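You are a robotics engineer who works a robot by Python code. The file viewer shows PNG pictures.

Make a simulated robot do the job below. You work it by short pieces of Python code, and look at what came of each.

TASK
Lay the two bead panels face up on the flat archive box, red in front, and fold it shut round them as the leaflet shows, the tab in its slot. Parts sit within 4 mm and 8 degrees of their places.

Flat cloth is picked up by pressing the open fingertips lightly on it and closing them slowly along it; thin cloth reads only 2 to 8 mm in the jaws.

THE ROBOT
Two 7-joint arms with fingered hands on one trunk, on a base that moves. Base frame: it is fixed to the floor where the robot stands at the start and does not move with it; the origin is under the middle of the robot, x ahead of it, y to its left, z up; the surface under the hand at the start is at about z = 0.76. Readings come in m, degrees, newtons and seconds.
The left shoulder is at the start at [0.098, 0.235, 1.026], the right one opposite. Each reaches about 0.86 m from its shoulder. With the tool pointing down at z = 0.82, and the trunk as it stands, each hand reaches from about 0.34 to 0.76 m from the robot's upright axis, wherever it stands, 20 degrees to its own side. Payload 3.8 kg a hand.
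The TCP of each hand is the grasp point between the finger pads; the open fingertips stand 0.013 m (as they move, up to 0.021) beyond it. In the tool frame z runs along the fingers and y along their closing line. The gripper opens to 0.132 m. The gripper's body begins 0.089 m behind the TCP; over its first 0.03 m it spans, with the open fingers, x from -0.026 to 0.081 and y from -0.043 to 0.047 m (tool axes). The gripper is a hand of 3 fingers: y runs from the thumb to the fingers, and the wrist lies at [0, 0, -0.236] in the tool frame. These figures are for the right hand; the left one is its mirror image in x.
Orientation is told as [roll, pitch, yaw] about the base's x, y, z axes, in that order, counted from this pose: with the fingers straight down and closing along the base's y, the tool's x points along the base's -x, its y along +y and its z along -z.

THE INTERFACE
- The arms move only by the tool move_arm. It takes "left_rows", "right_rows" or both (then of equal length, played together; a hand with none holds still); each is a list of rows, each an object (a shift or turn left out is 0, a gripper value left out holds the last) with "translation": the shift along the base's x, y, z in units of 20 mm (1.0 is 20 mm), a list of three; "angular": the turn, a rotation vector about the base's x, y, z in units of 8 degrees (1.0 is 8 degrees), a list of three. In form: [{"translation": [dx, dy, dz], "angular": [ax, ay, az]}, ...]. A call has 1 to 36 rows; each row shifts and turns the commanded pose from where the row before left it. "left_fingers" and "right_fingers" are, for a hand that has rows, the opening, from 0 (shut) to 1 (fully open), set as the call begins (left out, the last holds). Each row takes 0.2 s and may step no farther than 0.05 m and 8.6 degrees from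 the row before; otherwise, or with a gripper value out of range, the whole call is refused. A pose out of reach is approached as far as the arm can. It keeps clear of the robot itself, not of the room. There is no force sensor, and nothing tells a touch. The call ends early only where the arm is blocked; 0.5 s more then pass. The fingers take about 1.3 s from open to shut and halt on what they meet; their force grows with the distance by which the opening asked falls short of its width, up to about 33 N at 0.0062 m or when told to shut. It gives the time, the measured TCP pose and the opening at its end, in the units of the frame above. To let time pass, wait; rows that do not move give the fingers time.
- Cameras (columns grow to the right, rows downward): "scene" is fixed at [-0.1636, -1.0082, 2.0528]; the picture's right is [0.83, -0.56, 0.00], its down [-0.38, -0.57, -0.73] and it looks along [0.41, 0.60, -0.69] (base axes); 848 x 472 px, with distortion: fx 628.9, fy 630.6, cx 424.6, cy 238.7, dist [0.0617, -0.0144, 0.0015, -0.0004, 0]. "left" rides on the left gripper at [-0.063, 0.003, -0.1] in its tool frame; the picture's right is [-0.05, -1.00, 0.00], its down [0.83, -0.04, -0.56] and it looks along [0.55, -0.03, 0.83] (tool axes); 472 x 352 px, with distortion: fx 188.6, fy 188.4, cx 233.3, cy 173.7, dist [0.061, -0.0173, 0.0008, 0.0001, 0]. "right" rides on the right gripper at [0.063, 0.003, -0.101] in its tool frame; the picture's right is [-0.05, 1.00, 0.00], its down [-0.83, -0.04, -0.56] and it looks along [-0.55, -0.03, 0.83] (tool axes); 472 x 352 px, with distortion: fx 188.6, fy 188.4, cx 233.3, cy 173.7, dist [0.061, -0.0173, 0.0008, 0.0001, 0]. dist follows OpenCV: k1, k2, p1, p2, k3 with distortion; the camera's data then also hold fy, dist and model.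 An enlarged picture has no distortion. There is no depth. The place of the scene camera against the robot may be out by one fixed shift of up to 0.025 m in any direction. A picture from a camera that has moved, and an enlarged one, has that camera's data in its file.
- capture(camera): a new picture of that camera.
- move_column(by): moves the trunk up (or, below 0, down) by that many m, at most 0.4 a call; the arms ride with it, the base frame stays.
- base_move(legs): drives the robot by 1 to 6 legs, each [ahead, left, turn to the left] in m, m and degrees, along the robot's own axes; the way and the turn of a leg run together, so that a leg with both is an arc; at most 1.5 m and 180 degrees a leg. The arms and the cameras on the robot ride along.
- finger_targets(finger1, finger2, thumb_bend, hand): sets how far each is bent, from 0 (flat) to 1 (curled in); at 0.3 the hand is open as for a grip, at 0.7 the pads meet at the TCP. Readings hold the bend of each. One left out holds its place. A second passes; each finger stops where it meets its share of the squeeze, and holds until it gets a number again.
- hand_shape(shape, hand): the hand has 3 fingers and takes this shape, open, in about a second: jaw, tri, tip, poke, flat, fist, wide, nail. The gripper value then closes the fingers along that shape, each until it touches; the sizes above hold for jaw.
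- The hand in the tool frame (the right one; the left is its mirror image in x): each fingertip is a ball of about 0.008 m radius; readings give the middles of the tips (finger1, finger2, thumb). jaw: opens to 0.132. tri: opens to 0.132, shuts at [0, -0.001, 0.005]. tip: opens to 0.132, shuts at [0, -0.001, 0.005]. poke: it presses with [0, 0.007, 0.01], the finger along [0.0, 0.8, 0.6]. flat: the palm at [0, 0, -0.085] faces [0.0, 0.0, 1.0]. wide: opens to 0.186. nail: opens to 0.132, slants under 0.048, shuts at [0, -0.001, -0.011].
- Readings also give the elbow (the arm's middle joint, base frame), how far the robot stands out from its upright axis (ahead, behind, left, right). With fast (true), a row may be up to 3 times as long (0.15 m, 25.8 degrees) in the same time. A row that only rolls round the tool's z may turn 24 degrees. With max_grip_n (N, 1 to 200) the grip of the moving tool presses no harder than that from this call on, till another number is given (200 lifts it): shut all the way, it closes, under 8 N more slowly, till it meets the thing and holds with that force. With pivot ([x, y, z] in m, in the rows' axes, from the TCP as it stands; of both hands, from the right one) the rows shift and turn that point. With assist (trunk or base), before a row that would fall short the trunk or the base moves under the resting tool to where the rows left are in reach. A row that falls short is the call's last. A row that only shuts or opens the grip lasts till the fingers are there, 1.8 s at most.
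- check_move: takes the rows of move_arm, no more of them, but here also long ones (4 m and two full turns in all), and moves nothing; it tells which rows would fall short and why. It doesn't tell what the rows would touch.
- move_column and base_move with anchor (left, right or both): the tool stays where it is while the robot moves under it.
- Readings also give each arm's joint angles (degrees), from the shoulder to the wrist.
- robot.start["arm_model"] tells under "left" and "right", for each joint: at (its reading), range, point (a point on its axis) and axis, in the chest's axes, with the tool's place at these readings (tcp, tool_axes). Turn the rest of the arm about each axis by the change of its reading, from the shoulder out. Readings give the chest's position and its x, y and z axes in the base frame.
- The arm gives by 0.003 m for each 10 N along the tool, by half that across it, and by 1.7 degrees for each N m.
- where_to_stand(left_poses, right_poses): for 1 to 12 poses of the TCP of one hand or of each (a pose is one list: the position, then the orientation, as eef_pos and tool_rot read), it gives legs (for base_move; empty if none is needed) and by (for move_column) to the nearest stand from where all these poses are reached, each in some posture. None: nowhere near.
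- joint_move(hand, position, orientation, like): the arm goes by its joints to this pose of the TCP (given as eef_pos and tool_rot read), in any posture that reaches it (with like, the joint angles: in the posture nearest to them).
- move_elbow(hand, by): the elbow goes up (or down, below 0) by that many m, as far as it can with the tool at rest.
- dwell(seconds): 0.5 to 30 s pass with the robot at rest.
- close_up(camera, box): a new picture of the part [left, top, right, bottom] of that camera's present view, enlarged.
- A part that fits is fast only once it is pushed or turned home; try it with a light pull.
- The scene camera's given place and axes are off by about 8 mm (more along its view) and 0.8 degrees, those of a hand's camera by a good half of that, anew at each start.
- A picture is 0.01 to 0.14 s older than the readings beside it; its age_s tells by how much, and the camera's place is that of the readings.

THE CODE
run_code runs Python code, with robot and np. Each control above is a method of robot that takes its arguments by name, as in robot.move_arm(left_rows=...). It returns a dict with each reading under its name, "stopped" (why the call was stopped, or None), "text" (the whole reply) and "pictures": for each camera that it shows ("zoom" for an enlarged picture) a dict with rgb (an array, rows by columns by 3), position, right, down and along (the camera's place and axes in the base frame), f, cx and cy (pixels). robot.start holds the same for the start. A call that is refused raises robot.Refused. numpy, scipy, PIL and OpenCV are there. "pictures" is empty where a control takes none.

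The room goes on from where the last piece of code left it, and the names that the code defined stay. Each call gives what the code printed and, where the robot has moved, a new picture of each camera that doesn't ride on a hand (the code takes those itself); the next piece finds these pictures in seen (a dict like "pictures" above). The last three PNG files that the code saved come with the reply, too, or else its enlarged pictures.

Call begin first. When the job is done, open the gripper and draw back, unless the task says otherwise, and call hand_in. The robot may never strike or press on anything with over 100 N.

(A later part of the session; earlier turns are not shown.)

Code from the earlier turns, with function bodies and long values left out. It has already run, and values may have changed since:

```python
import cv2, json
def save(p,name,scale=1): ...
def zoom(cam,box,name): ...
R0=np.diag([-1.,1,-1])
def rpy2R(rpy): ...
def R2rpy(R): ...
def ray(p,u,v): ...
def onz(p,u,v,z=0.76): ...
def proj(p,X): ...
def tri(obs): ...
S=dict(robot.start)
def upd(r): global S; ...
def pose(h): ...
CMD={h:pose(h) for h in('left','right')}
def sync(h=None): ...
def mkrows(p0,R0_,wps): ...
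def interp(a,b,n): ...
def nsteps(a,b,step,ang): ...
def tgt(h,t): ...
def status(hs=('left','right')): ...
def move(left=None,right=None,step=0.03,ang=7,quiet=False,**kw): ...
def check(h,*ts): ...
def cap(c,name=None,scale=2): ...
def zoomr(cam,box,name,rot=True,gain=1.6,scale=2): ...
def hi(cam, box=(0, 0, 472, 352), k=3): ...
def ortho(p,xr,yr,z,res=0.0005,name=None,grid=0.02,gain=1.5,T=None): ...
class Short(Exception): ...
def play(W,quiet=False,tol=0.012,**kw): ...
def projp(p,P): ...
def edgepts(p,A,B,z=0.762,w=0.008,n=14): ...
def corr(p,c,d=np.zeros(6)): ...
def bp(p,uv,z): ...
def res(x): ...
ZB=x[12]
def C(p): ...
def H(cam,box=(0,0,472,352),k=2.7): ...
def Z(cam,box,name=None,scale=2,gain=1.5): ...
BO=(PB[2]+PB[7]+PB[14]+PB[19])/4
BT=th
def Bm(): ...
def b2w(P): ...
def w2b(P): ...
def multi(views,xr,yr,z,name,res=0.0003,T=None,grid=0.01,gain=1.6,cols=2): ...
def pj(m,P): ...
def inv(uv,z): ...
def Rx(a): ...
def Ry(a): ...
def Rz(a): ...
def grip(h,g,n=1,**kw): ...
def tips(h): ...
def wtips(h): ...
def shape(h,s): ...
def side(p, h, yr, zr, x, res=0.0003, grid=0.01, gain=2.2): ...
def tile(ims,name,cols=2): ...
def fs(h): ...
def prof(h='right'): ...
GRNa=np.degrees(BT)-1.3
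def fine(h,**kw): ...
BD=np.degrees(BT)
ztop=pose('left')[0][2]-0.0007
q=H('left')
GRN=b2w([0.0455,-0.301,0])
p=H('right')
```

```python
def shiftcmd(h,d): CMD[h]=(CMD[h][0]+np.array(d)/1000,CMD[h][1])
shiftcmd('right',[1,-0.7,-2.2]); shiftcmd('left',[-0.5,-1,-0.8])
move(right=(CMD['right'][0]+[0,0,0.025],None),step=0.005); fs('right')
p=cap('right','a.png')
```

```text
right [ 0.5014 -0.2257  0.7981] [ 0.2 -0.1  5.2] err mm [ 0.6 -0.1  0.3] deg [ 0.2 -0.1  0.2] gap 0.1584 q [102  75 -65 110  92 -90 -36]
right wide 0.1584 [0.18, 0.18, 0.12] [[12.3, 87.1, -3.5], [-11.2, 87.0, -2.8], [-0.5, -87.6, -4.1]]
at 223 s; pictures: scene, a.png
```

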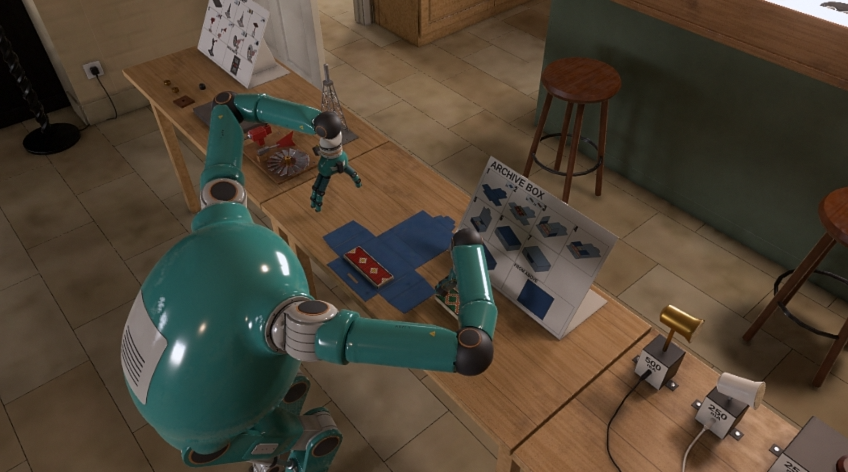

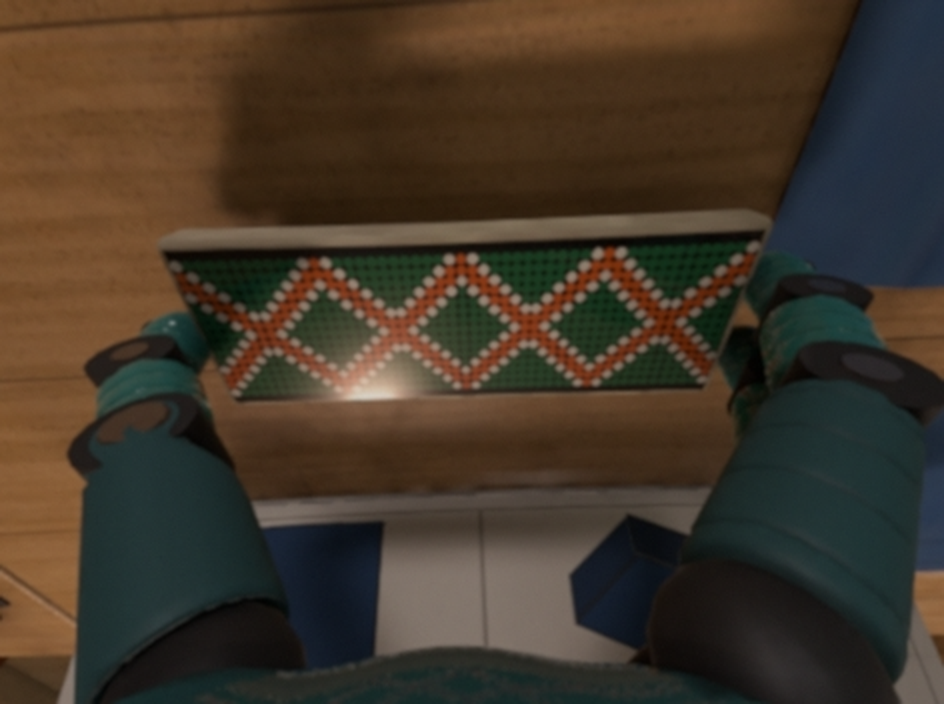

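```python
move(right=(b2w([0.034,0,0.80]),[0,0,BD]),left=(b2w([0.02,0.23,0.88]),None),step=0.015)
move(right=(b2w([0.033,0,0.773]),None),step=0.006)
upd(robot.dwell(seconds=1)); status(['right']); fs('right')
p=H('right'); q=H('left')
ztop=pose('right')[0][2]+0.0085
multi([p,q],(-0.07,0.08),(-0.10,0.10),ztop,'b.png',T=b2w,grid=0.01,cols=2,res=0.0003)
multi([p,q],(-0.07,0.13),(-0.10,0.10),ZB,'c.png',T=b2w,grid=0.01,cols=2,res=0.0003,gain=2.5)
multi([p,q],(-0.07,0.08),(-0.10,0.10),ZB+0.0135,'a.png',T=b2w,grid=0.01,cols=2,res=0.0003)
```

```text
left [0.4187 0.3023 0.8806] [ 0.  -0.1 96.3] err mm [2.3 2.2 0.6] deg [0.1 0.  0. ] gap 0.1316 q [113  99 -68 125 -74  91  60]
right [0.4535 0.073  0.8013] [-0.1  0.   6.1] err mm [-1.9 -0.   1.3] deg [-0.1 -0.  -0.2] gap 0.1584 q [117  29 -70  93  88 -95  -6]
right [0.4526 0.0727 0.7731] [0.  0.  6.1] err mm [-1.9 -0.2  0.1] deg [-0.  -0.  -0.2] gap 0.1584 q [114  28 -72  94  85 -93  -6]
right [0.4525 0.0727 0.7732] [0.  0.  6.1] err mm [-2.  -0.2  0.2] deg [-0.  -0.  -0.2] gap 0.1563 q [114  28 -72  94  85 -93  -6]
right wide 0.1563 [0.18, 0.18, 0.12] [[12.3, 87.1, -3.5], [-11.2, 87.0, -2.8], [-0.5, -87.6, -4.1]]
at 230 s; pictures: scene, b.png, c.png, a.png
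```

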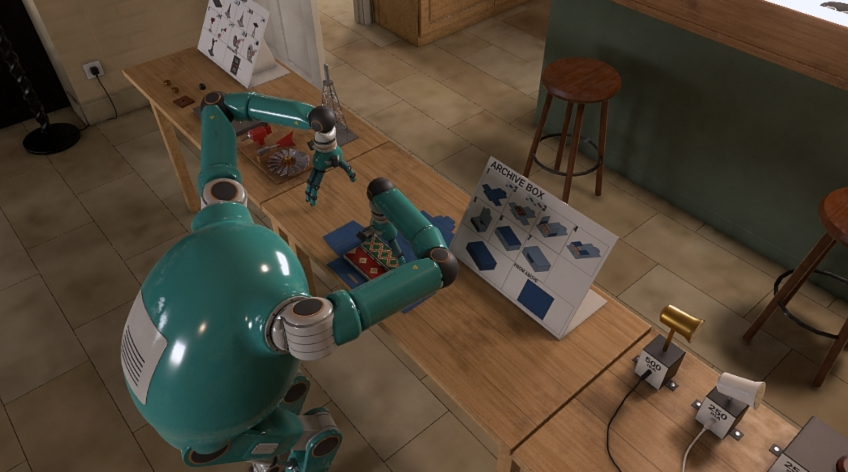

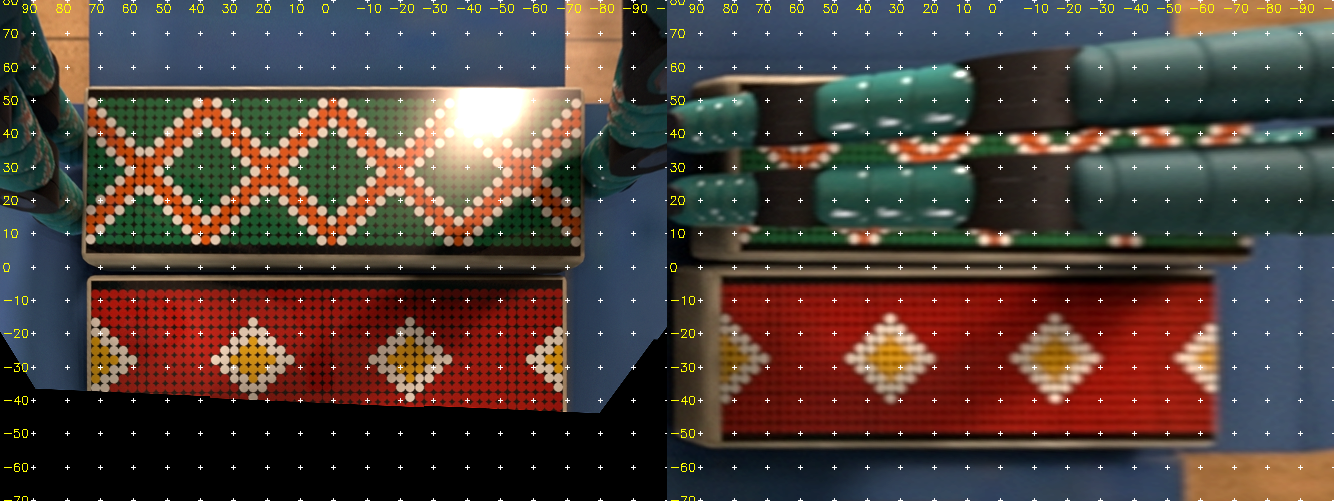

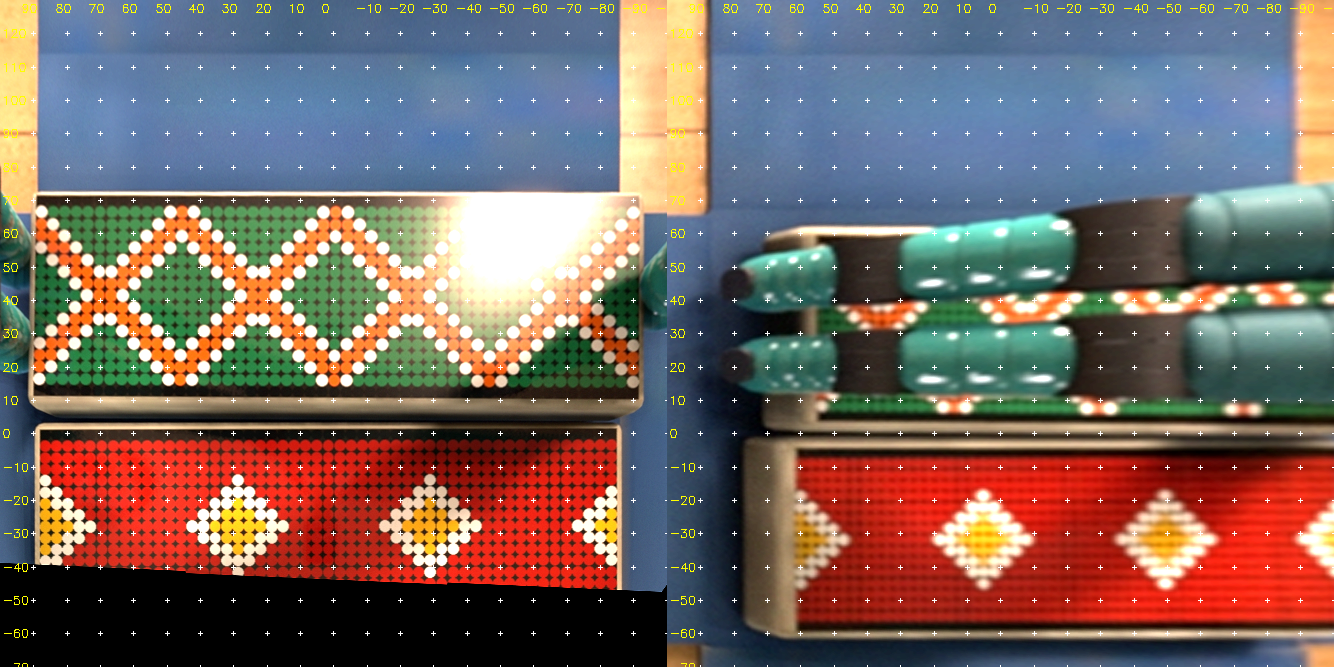

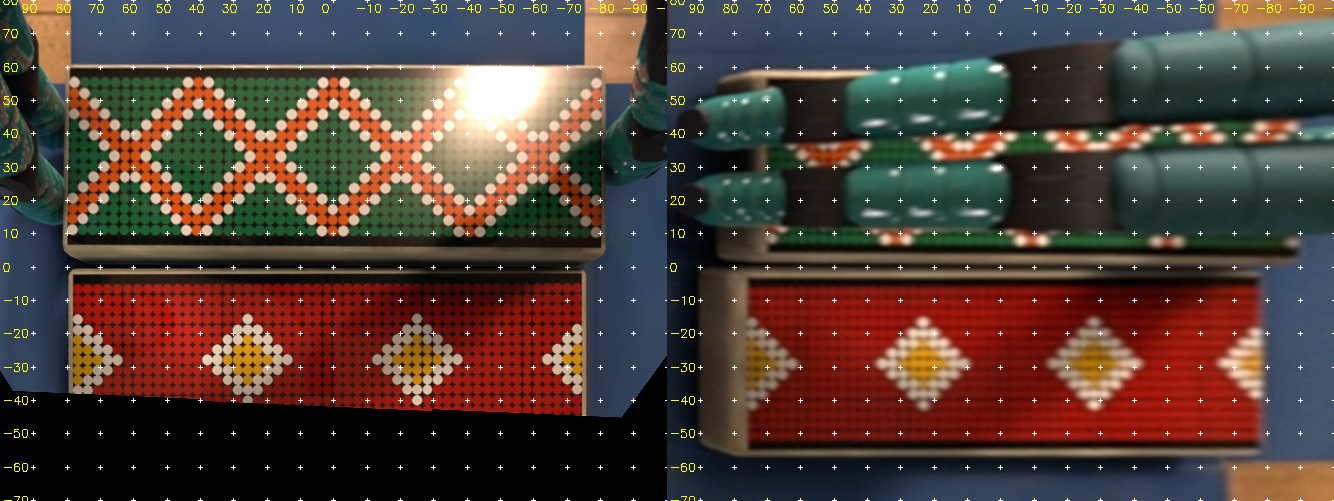

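```python
move(right=(b2w([0.036,0.0012,0.773]),None),step=0.002)
move(right=(b2w([0.036,0.0012,0.768]),None),step=0.002)
grip('right',0.93,n=3); fs('right')
move(right=(b2w([0.036,0.0012,0.82]),None),step=0.01)
move(right=(b2w([0.03,-0.25,0.90]),None))
shape('right','jaw')
move(left=(b2w([0.0,0.0,0.88]),Rz(BD)@Ry(-25)@R0))
upd(robot.dwell(seconds=1))
q=H('left'); save(q,'a.png')
multi([q],(-0.12,0.12),(-0.11,0.11),ZB+0.0135,'b.png',T=b2w,grid=0.01,cols=1,res=0.00025)
multi([q],(-0.12,0.12),(-0.11,0.11),ZB,'c.png',T=b2w,grid=0.01,cols=1,res=0.00025,gain=2.5)
```

```text
right [0.4567 0.0746 0.7725] [0.  0.  6.1] err mm [-0.6  0.2 -0.5] deg [-0.  -0.  -0.2] gap 0.1563 q [114  28 -72  92  85 -92  -7]
right [0.4566 0.073  0.7688] [0.  0.  6.1] err mm [-0.7 -1.4  0.8] deg [-0.  -0.  -0.2] gap 0.1581 q [114  28 -73  92  85 -92  -7]
right wide 0.1741 [0.1, 0.1, 0.0] [[11.9, 95.4, -8.3], [-11.8, 94.9, -7.5], [-0.4, -94.6, -9.5]]
right [0.4564 0.0743 0.8199] [0.1 0.  6.8] err mm [-0.9 -0.1 -0.1] deg [0.1 0.  0.5] gap 0.1741 q [118  29 -69  92  89 -96  -8]
right [ 0.481  -0.175   0.9018] [0.1 0.  6.8] err mm [2.2 0.9 1.8] deg [0.1 0.  0.5] gap 0.1742 q [ 112   69  -57  111  101 -103  -28]
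left [0.4234 0.0718 0.8786] [  0.4 -25.2   6. ] err mm [ 1.7  2.5 -1.4] deg [ 0.4 -0.2 -0.1] gap 0.1315 q [126  55 -73 135 -99  98  24]
at 242 s; pictures: scene, a.png, b.png, c.png
```

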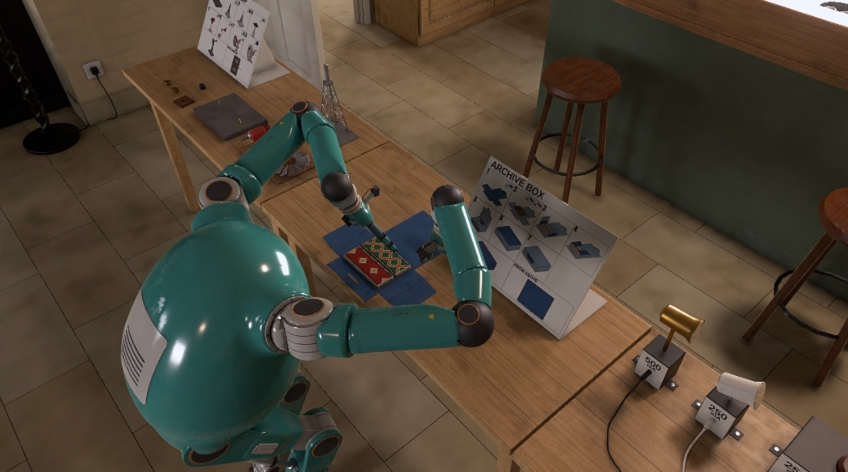

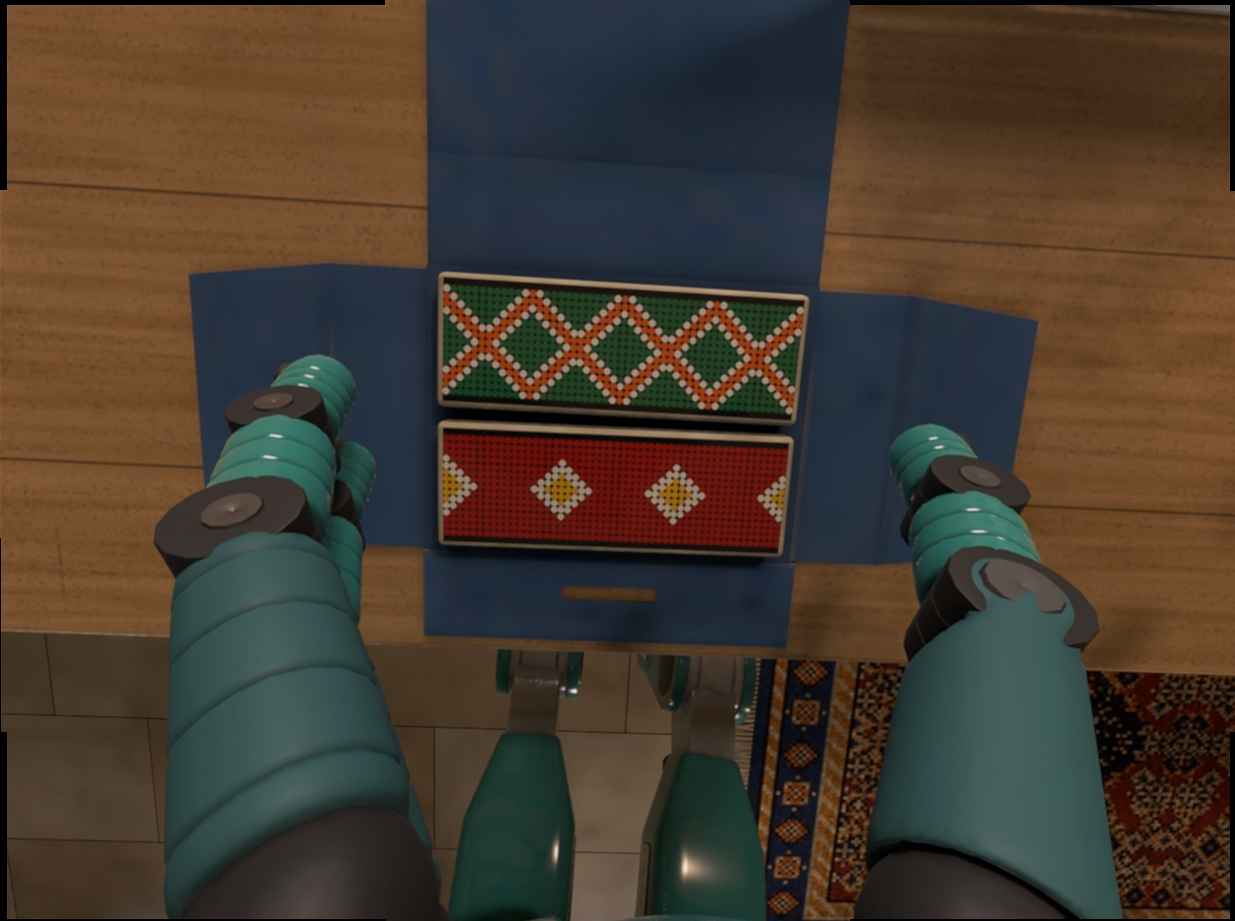

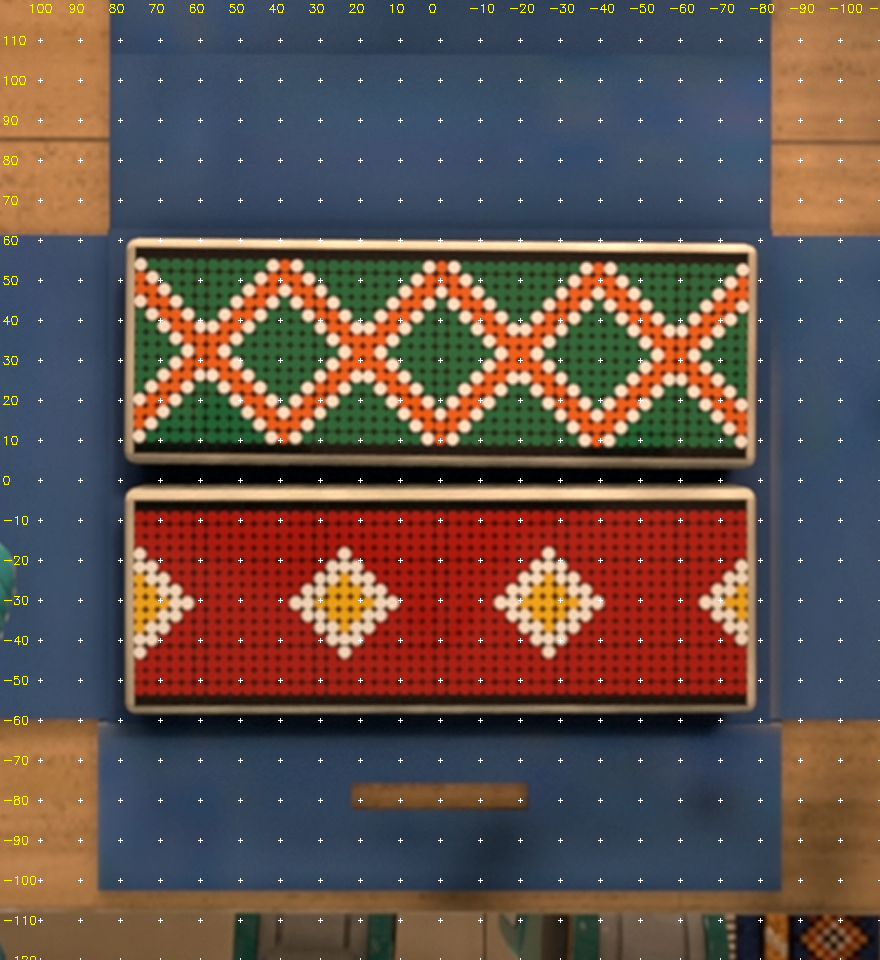

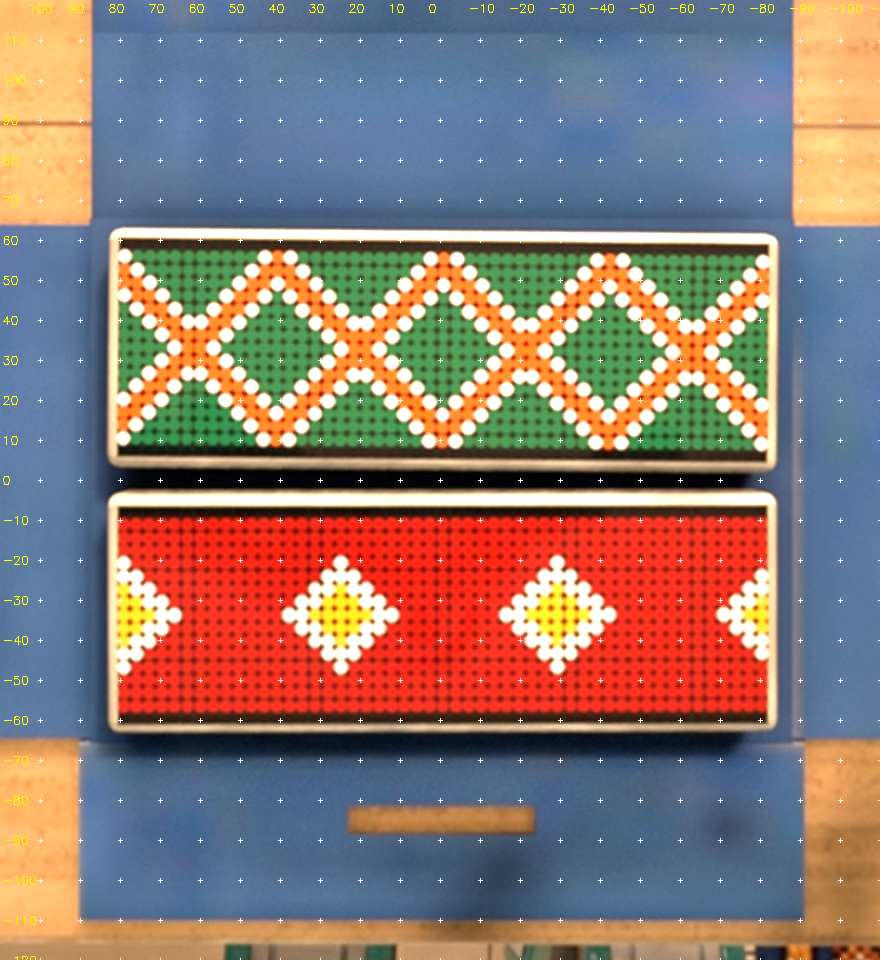

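```python
move(right=([0.45,-0.12,0.90],[0,0,90]),left=([0.45,0.14,0.88],[0,0,60]))
move(right=([0.45,-0.05,0.88],[0,0,90]),left=([0.45,0.06,0.85],Rx(-50)@Rz(90)@R0)) if False else None
move(right=([0.45,-0.05,0.88],[0,0,90]),left=([0.45,0.12,0.86],Rx(-45)@Rz(90)@R0))
out=[]
for g in [1,0.75,0.5]:
    grip('right',g,max_grip_n=200); upd(robot.dwell(seconds=1)); fs('right')
    p=H('left',(140,185,320,250),k=5.5)
    out+= [side(p,'right',(0.03,0.09),(-0.04,0.02),-0.012,res=0.00013),side(p,'right',(-0.09,-0.03),(-0.04,0.02),0,res=0.00013)]
tile([out[0],out[2],out[4],out[1],out[3],out[5]],'a.png',3)
grip('right',1);
```

```text
left [0.4522 0.1418 0.8799] [-0.1 -0.2 59.8] err mm [ 2.2  1.8 -0.1] deg [ 0.1 -0.2 -0.2] gap 0.1315 q [117  68 -67 117 -78  95  47]
right [ 0.4494 -0.1182  0.9007] [ 0.   0.2 90.4] err mm [-0.6  1.8  0.7] deg [-0.2 -0.   0.4] gap 0.1312 q [ 113   61  -57  115  101 -103 -100]
left [0.4539 0.1225 0.86  ] [-0.6 44.8 89.4] err mm [3.9 2.5 0. ] deg [ 0.2 -0.4 -0.2] gap 0.1315 q [ 88  88 -56 120 -57  52  43]
right [ 0.4496 -0.0501  0.8804] [ 0.   0.2 90.2] err mm [-0.4 -0.1  0.4] deg [-0.2 -0.   0.2] gap 0.1312 q [ 117   50  -63  110   98 -100  -94]
right jaw 0.1312 [0.3, 0.3, 0.28] [[11.7, 73.6, 5.4], [-12.1, 73.8, 5.3], [1.0, -75.5, 3.7]]
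right jaw 0.0983 [0.4, 0.4, 0.41] [[11.6, 56.7, 5.2], [-11.8, 57.4, 6.4], [0.0, -58.3, 4.1]]
right jaw 0.0656 [0.5, 0.5, 0.5] [[12.0, 40.5, 5.4], [-12.1, 40.8, 5.8], [0.5, -42.1, 4.3]]
at 254 s; pictures: scene, a.png
```

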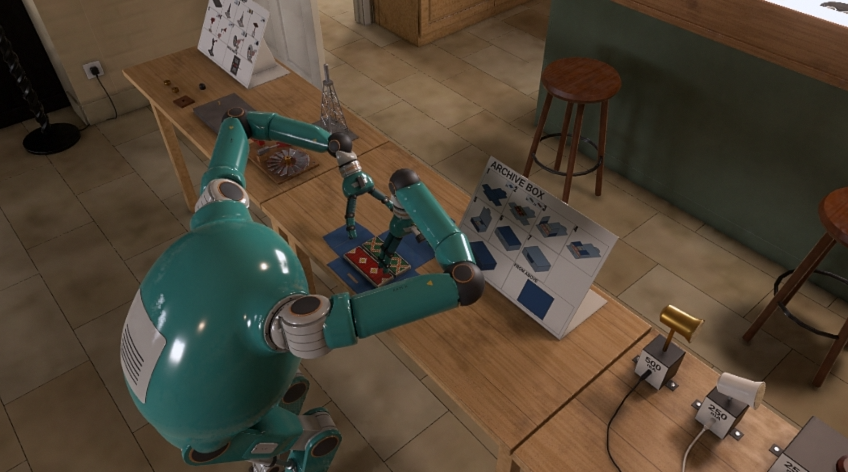

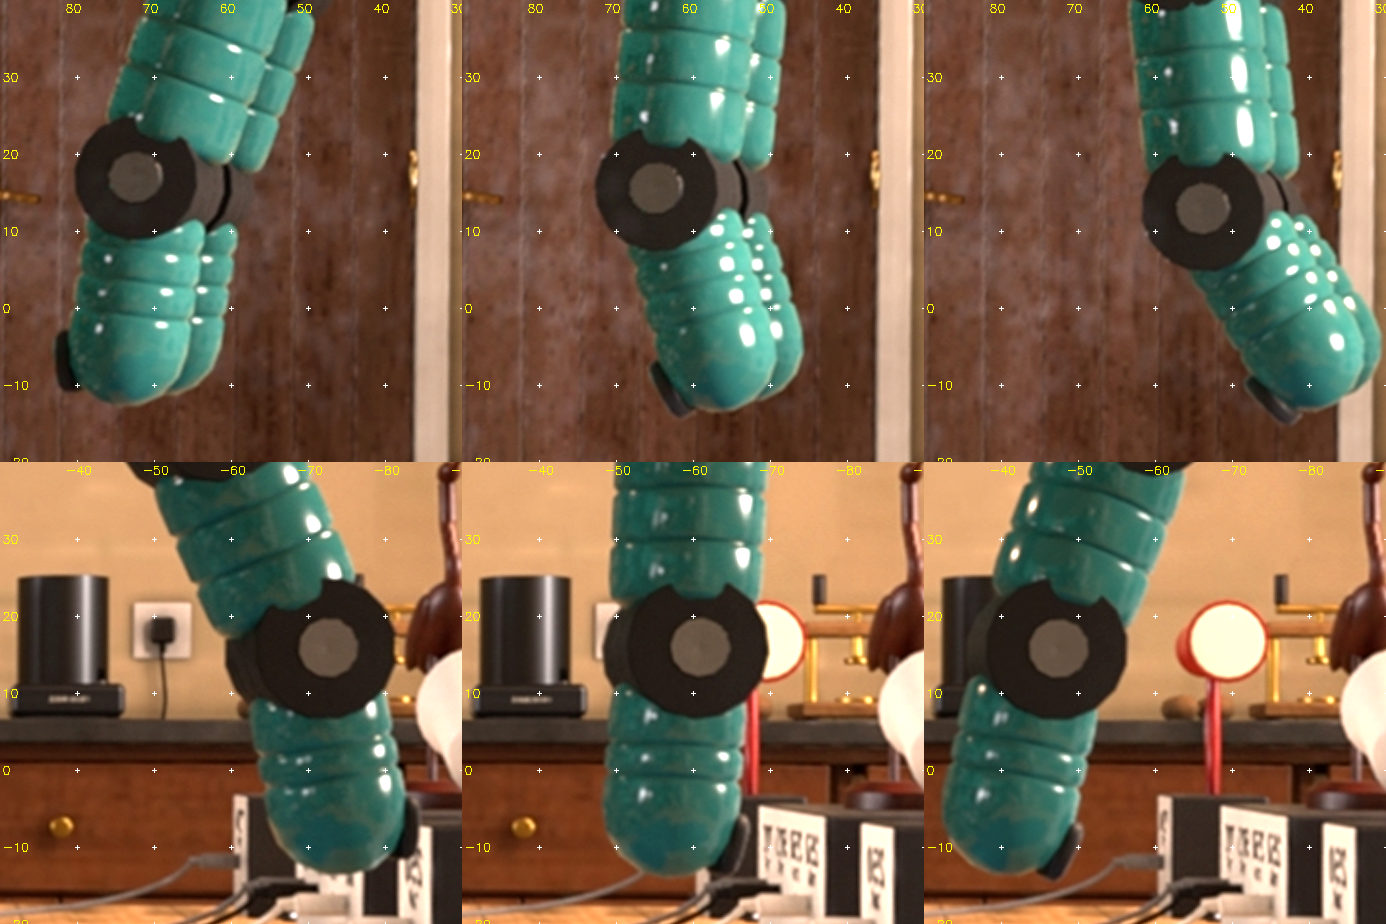

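```python
def at(X,R,tp): return (np.array(X,float)-R@np.array(tp,float),R)
TN=np.array([0,-0.0855,0.011])   # thumb nail tip, jaw fully open
FN=np.array([0,0.0837,0.011])    # finger nail tips
RR=Rz(BD)@Rx(68)@R0
move(left=(b2w([0.0,0.17,0.88]),[0,0,90+BD]),right=([0.45,-0.15,0.92],[0,0,10]))
r=check('right',at(b2w([0,-0.21,0.82]),RR,TN),at(b2w([0,-0.21,0.76]),RR,TN),at(b2w([0,-0.16,0.78]),RR,TN),at(b2w([0,-0.08,0.80]),RR,TN))
```

```text
left [0.4052 0.2407 0.8796] [ 0.   0.2 95.9] err mm [ 2.1  2.4 -0.4] deg [-0.2 -0.  -0.4] gap 0.1315 q [107  89 -60 129 -75  93  74]
right [ 0.4478 -0.1493  0.9207] [ 0.3 -0.2 10.3] err mm [-2.2  0.7  0.7] deg [ 0.3 -0.1  0.3] gap 0.1319 q [ 118   69  -62  116  105 -100  -24]
every row is in reach
right fingertips at the last pose, as now bent (base frame): [[0.412, 0.043, 0.95], [0.435, 0.045, 0.951], [0.43, -0.013, 0.812]]
at 257 s; pictures: scene
```

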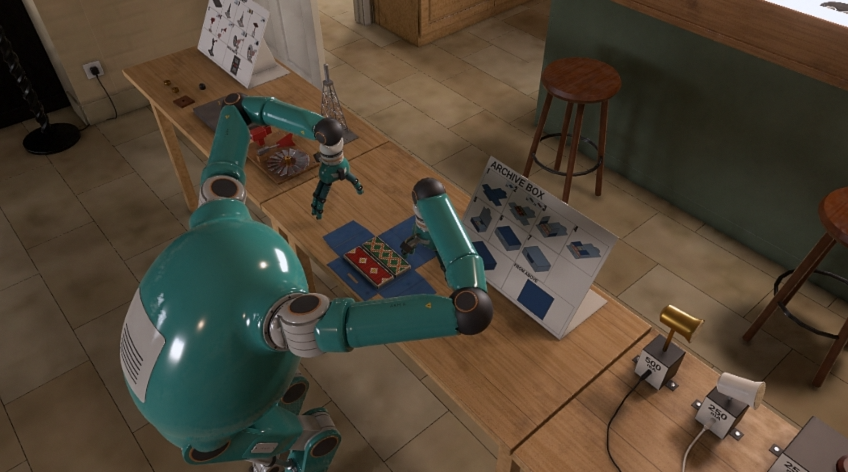

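```python
shiftcmd('left',[2,2,0])
move(right=at(b2w([0,-0.205,0.83]),RR,TN))
move(right=at(b2w([0,-0.205,0.770]),RR,TN),step=0.01); print(S['right_elbow'])
def look(cam,X,w=80,name=None,gain=1.8,scale=2):
    p=cap(cam); u,v=proj(p,X)[0]; W,Hh=(472,352) if cam!='scene' else (848,472); h=w*Hh/W
    x0=np.clip(u-w/2,0,W-w); y0=np.clip(v-h/2,0,Hh-h)
    return Z(cam,[x0,y0,x0+w,y0+h],name,scale,gain)
look('right',b2w([0,-0.198,0.765]),100,'a.png')
cap('right','b.png');
```

```text
right [ 0.4411 -0.1142  0.9143] [68.  -0.3  6.4] err mm [-0.6 -1.4  0.9] deg [ 0.  -0.3  0.1] gap 0.1319 q [ 70  85 -39 114 150 -53 -74]
right [ 0.4416 -0.1128  0.8528] [68.  -0.2  6.4] err mm [-0.1 -0.  -0.6] deg [ 0.  -0.2  0.1] gap 0.1319 q [ 62  80 -37 112 144 -53 -77]
[0.2363, -0.5239, 0.9613]
at 261 s; pictures: scene, a.png, b.png
```

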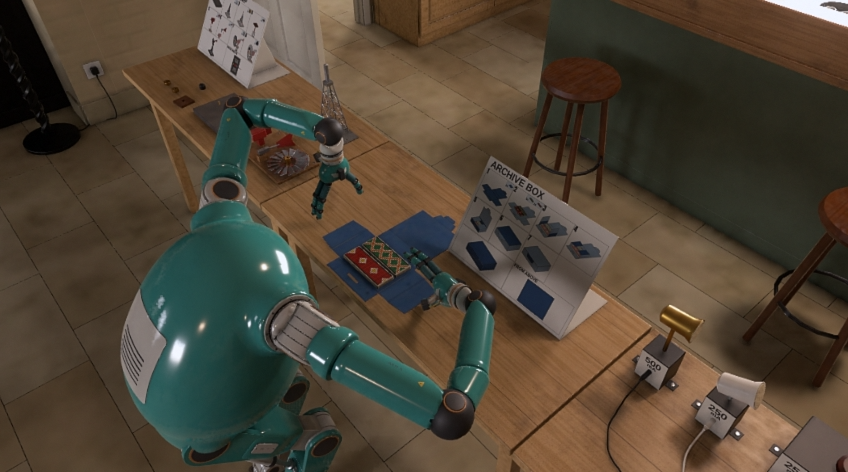

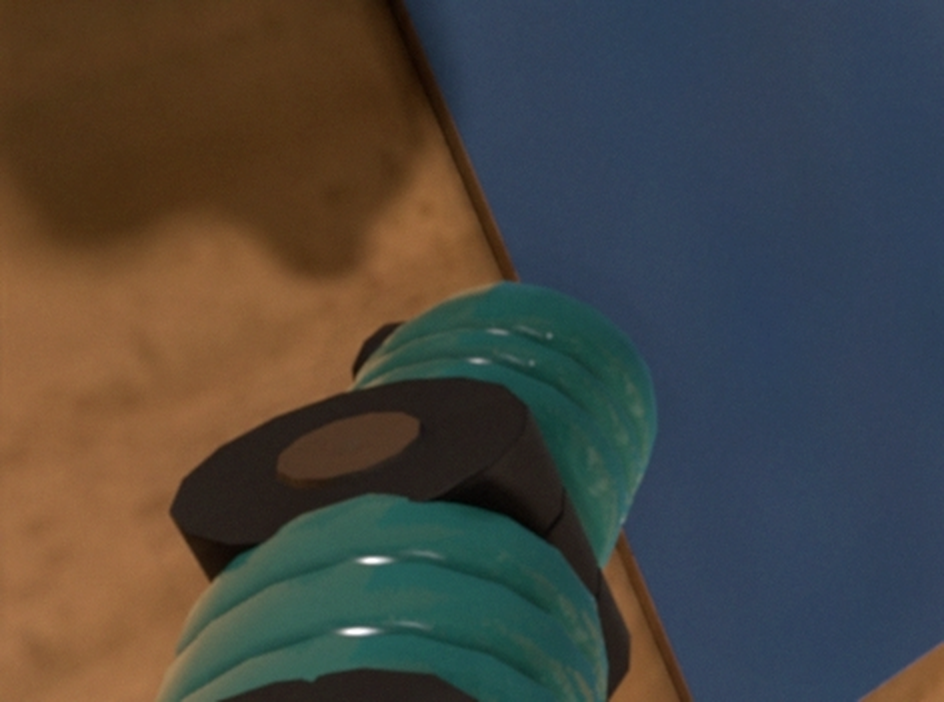

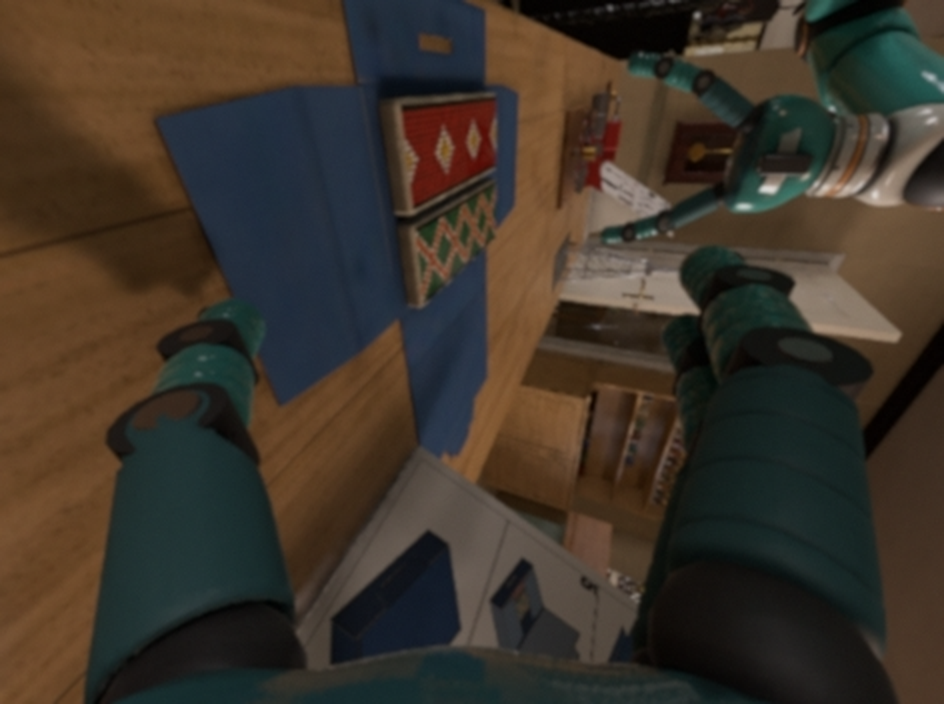

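```python
def teal(im):
    f=im.astype(float); return np.clip((f[...,1]-f[...,0])/(f[...,1]+5)*3-0.3,0,1)*np.clip((f[...,1]-f[...,2])/(f[...,1]+5)*8+1.2,0,1)
TBOX={'right':[75,135,155,195]}
def tipimg(h): return Z(h,TBOX[h])
def shift(a,b):
    A=cv2.GaussianBlur(teal(a).astype(np.float32),(0,0),2);B=cv2.GaussianBlur(teal(b).astype(np.float32),(0,0),2)
    m=30; r=cv2.matchTemplate(B,A[m:-m,m:-m],cv2.TM_SQDIFF); j,i=np.unravel_index(r.argmin(),r.shape)
    def sub(a,b,c): return 0.5*(a-c)/(a-2*b+c+1e-9)
    if 0<i<2*m and 0<j<2*m: return np.array([i-m+sub(*r[j,i-1:i+2]),j-m+sub(*r[j-1:j+2,i])])
    return np.array([i-m,j-m])
ref=tipimg('right'); ims=[ref['rgb']]
for z in [0.765,0.763,0.762,0.761,0.760,0.759,0.758]:
    move(right=at(b2w([0,-0.205,z]),RR,TN),step=0.003,quiet=True)
    p=tipimg('right'); s=shift(ref['rgb'],p['rgb']); P,R=pose('right')
    print(z,np.round(s,1),np.round(w2b(P+R@TN)*1000,1),S['right_tool_rot'],np.round(tips('right')[2]*1000,1))
    ims.append(p['rgb'])
    if np.linalg.norm(s)>5: break
tile([np.clip(i*1.8,0,255).astype(np.uint8) for i in ims[-6:]],'a.png',3)
```

```text
0.765 [-0.   0.2] [  -0.3 -205.8  764.2] [67.9, -0.2, 6.4] [ -0.5 -75.5   3.7]
0.763 [-0.1  0.3] [  -1.1 -206.   763.7] [67.9, -0.3, 6.4] [ -0.5 -75.5   3.7]
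0.762 [-0.2  0.3] [  -1.  -206.1  763.5] [67.9, -0.3, 6.4] [ -0.5 -75.5   3.7]
0.761 [-0.2  0.2] [  -1.2 -204.4  762.4] [67.9, -0.3, 6.4] [ -0.5 -75.5   3.7]
0.76 [-0.3  0.2] [   0.  -204.7  760.2] [67.9, -0.3, 6.4] [ -0.5 -75.5   3.7]
0.759 [-0.3  0.2] [   0.1 -204.5  760.8] [67.9, -0.3, 6.4] [ -0.5 -75.5   3.7]
0.758 [ 2.7 -0.5] [   0.6 -204.   759.3] [67.9, -0.2, 6.4] [ -0.1 -74.5   2.9]
at 265 s; pictures: scene, a.png
```

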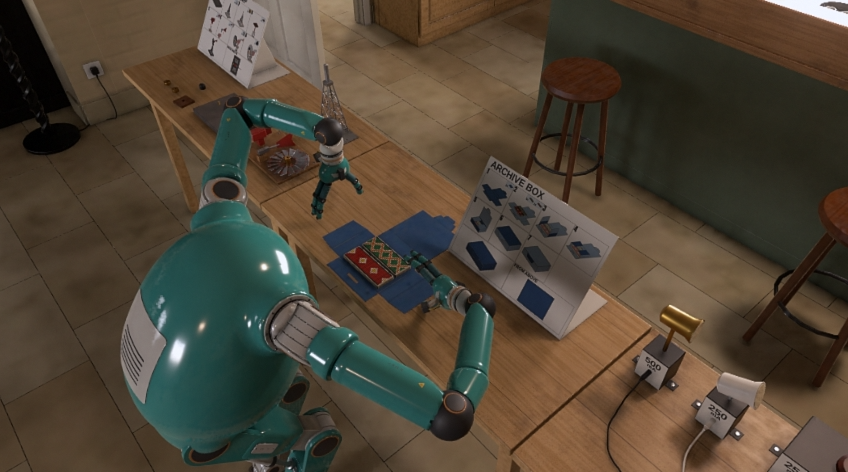

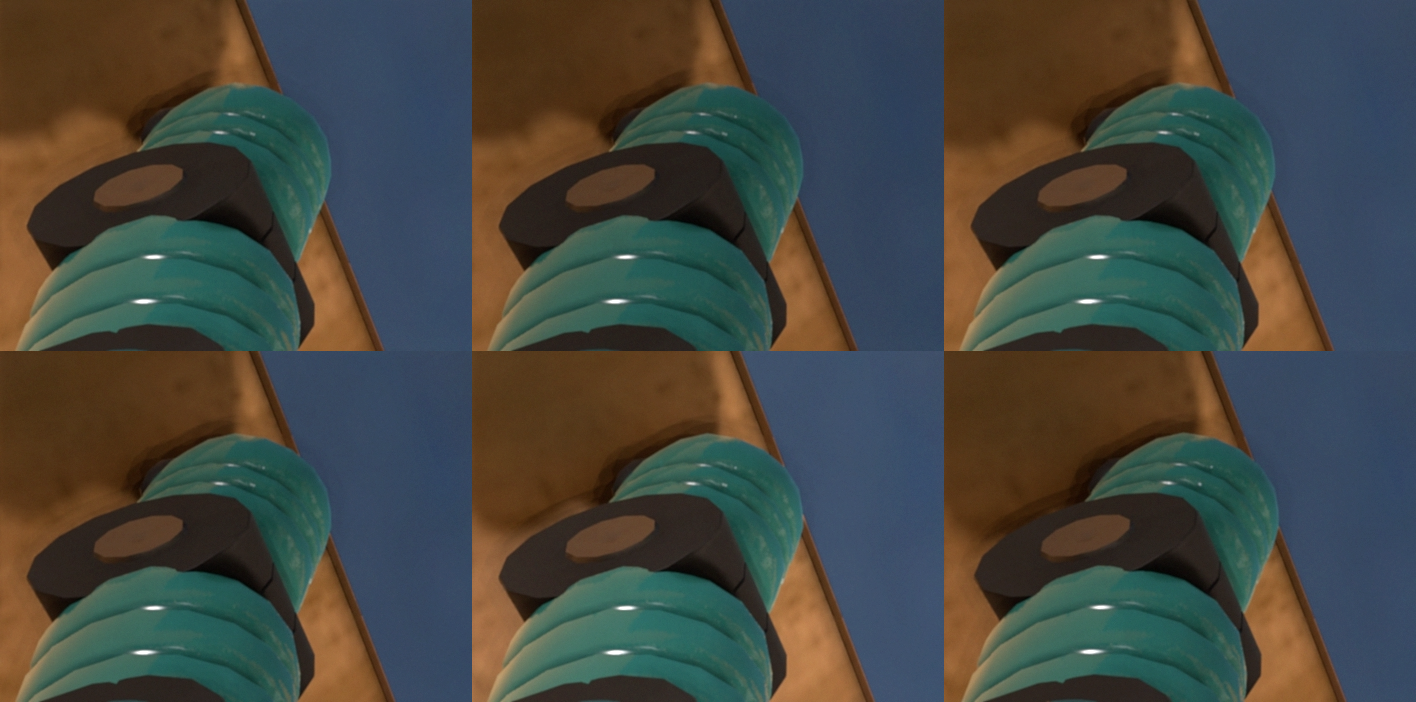

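```python
q0=look('left',b2w([-0.07,0.0,0.76]),150)
ims=[];ims2=[]
for v in [-0.197,-0.193,-0.191,-0.189,-0.187,-0.185]:
    move(right=at(b2w([0,v,0.7572]),RR,TN),step=0.002,quiet=True)
    p=tipimg('right'); s=shift(ref['rgb'],p['rgb']); P,R=pose('right')
    print(v,np.round(s,1),np.round(w2b(P+R@TN)*1000,1),S['right_tool_rot'],np.round(tips('right')[2]*1000,1))
    ims.append(p['rgb'])
tile([np.clip(i*1.8,0,255).astype(np.uint8) for i in ims[-6:]],'a.png',3)
q1=look('left',b2w([-0.07,0.0,0.76]),150)
tile([np.clip(i['rgb']*1.8,0,255).astype(np.uint8) for i in (q0,q1)],'b.png',2)
```

```text
-0.197 [14.  -3.2] [  -0.4 -196.7  756.8] [67.7, -0.3, 6.5] [  0.  -74.    5.2]
-0.193 [ 3.3 -0.9] [   0.5 -194.3  757. ] [67.7, -0.3, 6.5] [ -0.2 -74.9   3.9]
-0.191 [ 2.2 -0.6] [  -0.2 -191.4  758.1] [67.6, -0.3, 6.5] [ -0.2 -74.9   3.9]
-0.189 [-4.2  1.6] [  -0.3 -191.4  758. ] [67.6, -0.3, 6.5] [ -0.3 -76.    3.6]
-0.187 [-0.  -0.3] [   0.8 -188.9  758.4] [67.6, -0.2, 6.5] [  0.  -74.9   4. ]
-0.185 [ 4.4 -2.1] [   0.3 -186.6  758.5] [67.6, -0.3, 6.5] [  0.  -74.9   4. ]
at 270 s; pictures: scene, a.png, b.png
```

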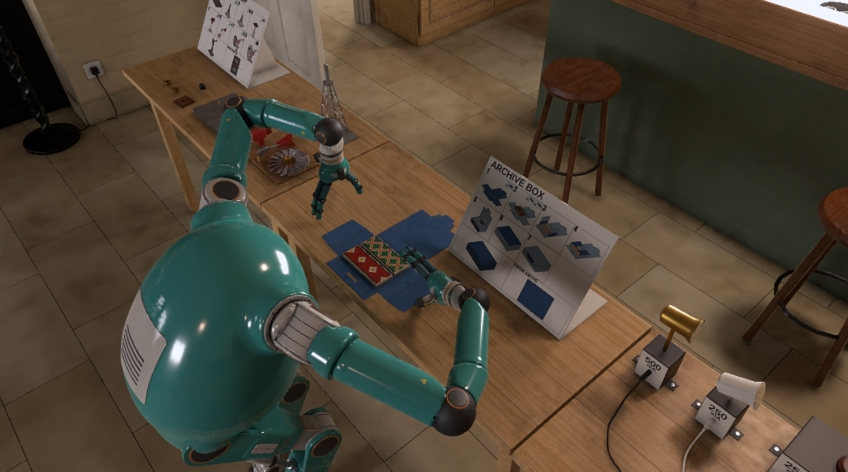

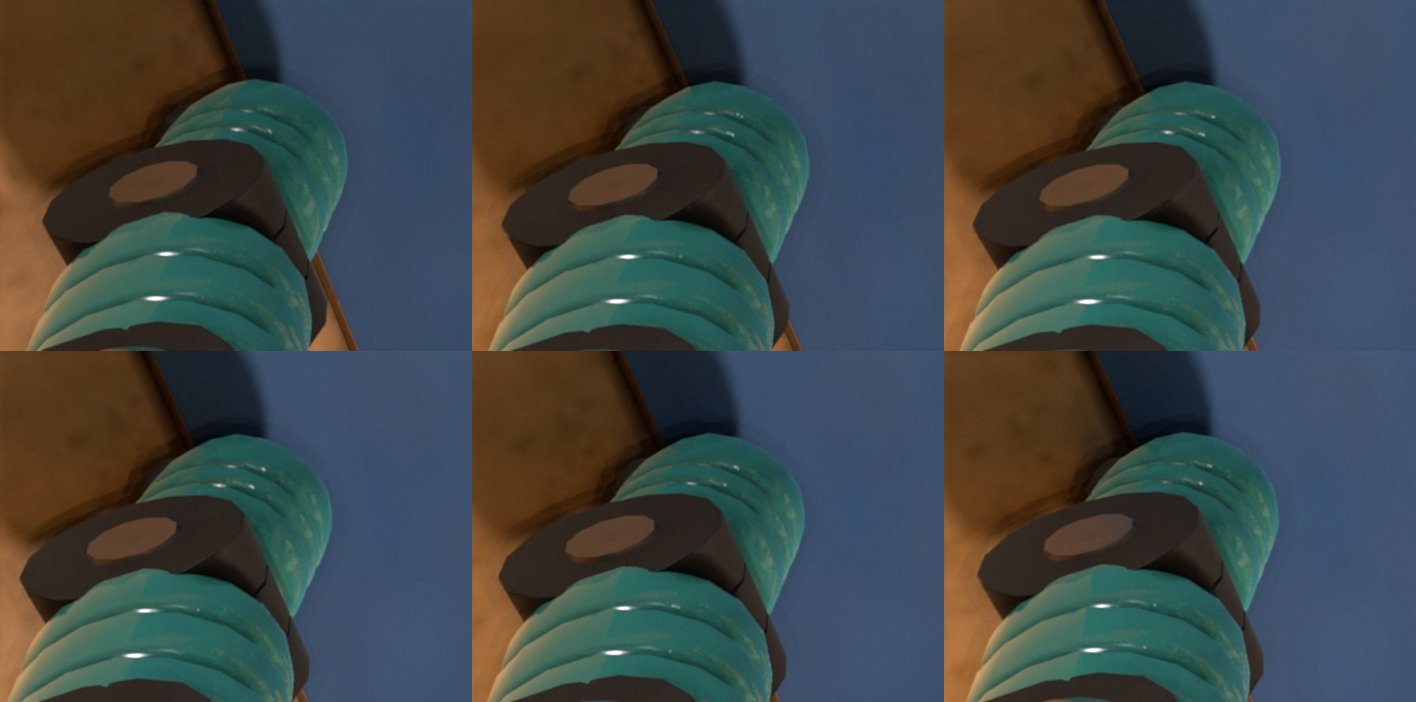

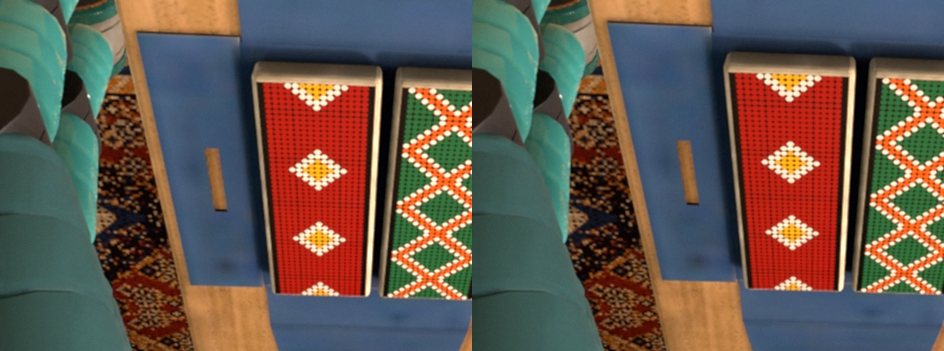

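```python
BO0=BO.copy(); BT0=BT
move(left=(b2w([0.0,0.065,0.81]),[0,0,90+BD]),step=0.02)
move(left=(b2w([0.0,0.065,0.780]),None),step=0.008)
print(w2b(wtips('left')))
pL=H('left'); save(pL,'a.png')
multi([pL],(-0.12,0.12),(-0.2,0.13),ZB,'b.png',T=b2w,grid=0.01,cols=1,res=0.0003,gain=2.2)
```

```text
left [0.414  0.1324 0.8089] [ 0.  -0.2 96.2] err mm [-0.5 -1.5 -1.1] deg [ 0.2  0.  -0.1] gap 0.1315 q [105  66 -65 126 -88  92  91]
left [0.4159 0.1346 0.781 ] [ 0.  -0.1 96.2] err mm [1.4 0.7 1. ] deg [ 0.1  0.  -0.1] gap 0.1315 q [102  65 -67 126 -92  90  91]
[[-0.0731  0.0782  0.7749]
 [-0.0729  0.0537  0.775 ]
 [ 0.0758  0.0651  0.7768]]
at 273 s; pictures: scene, a.png, b.png
```

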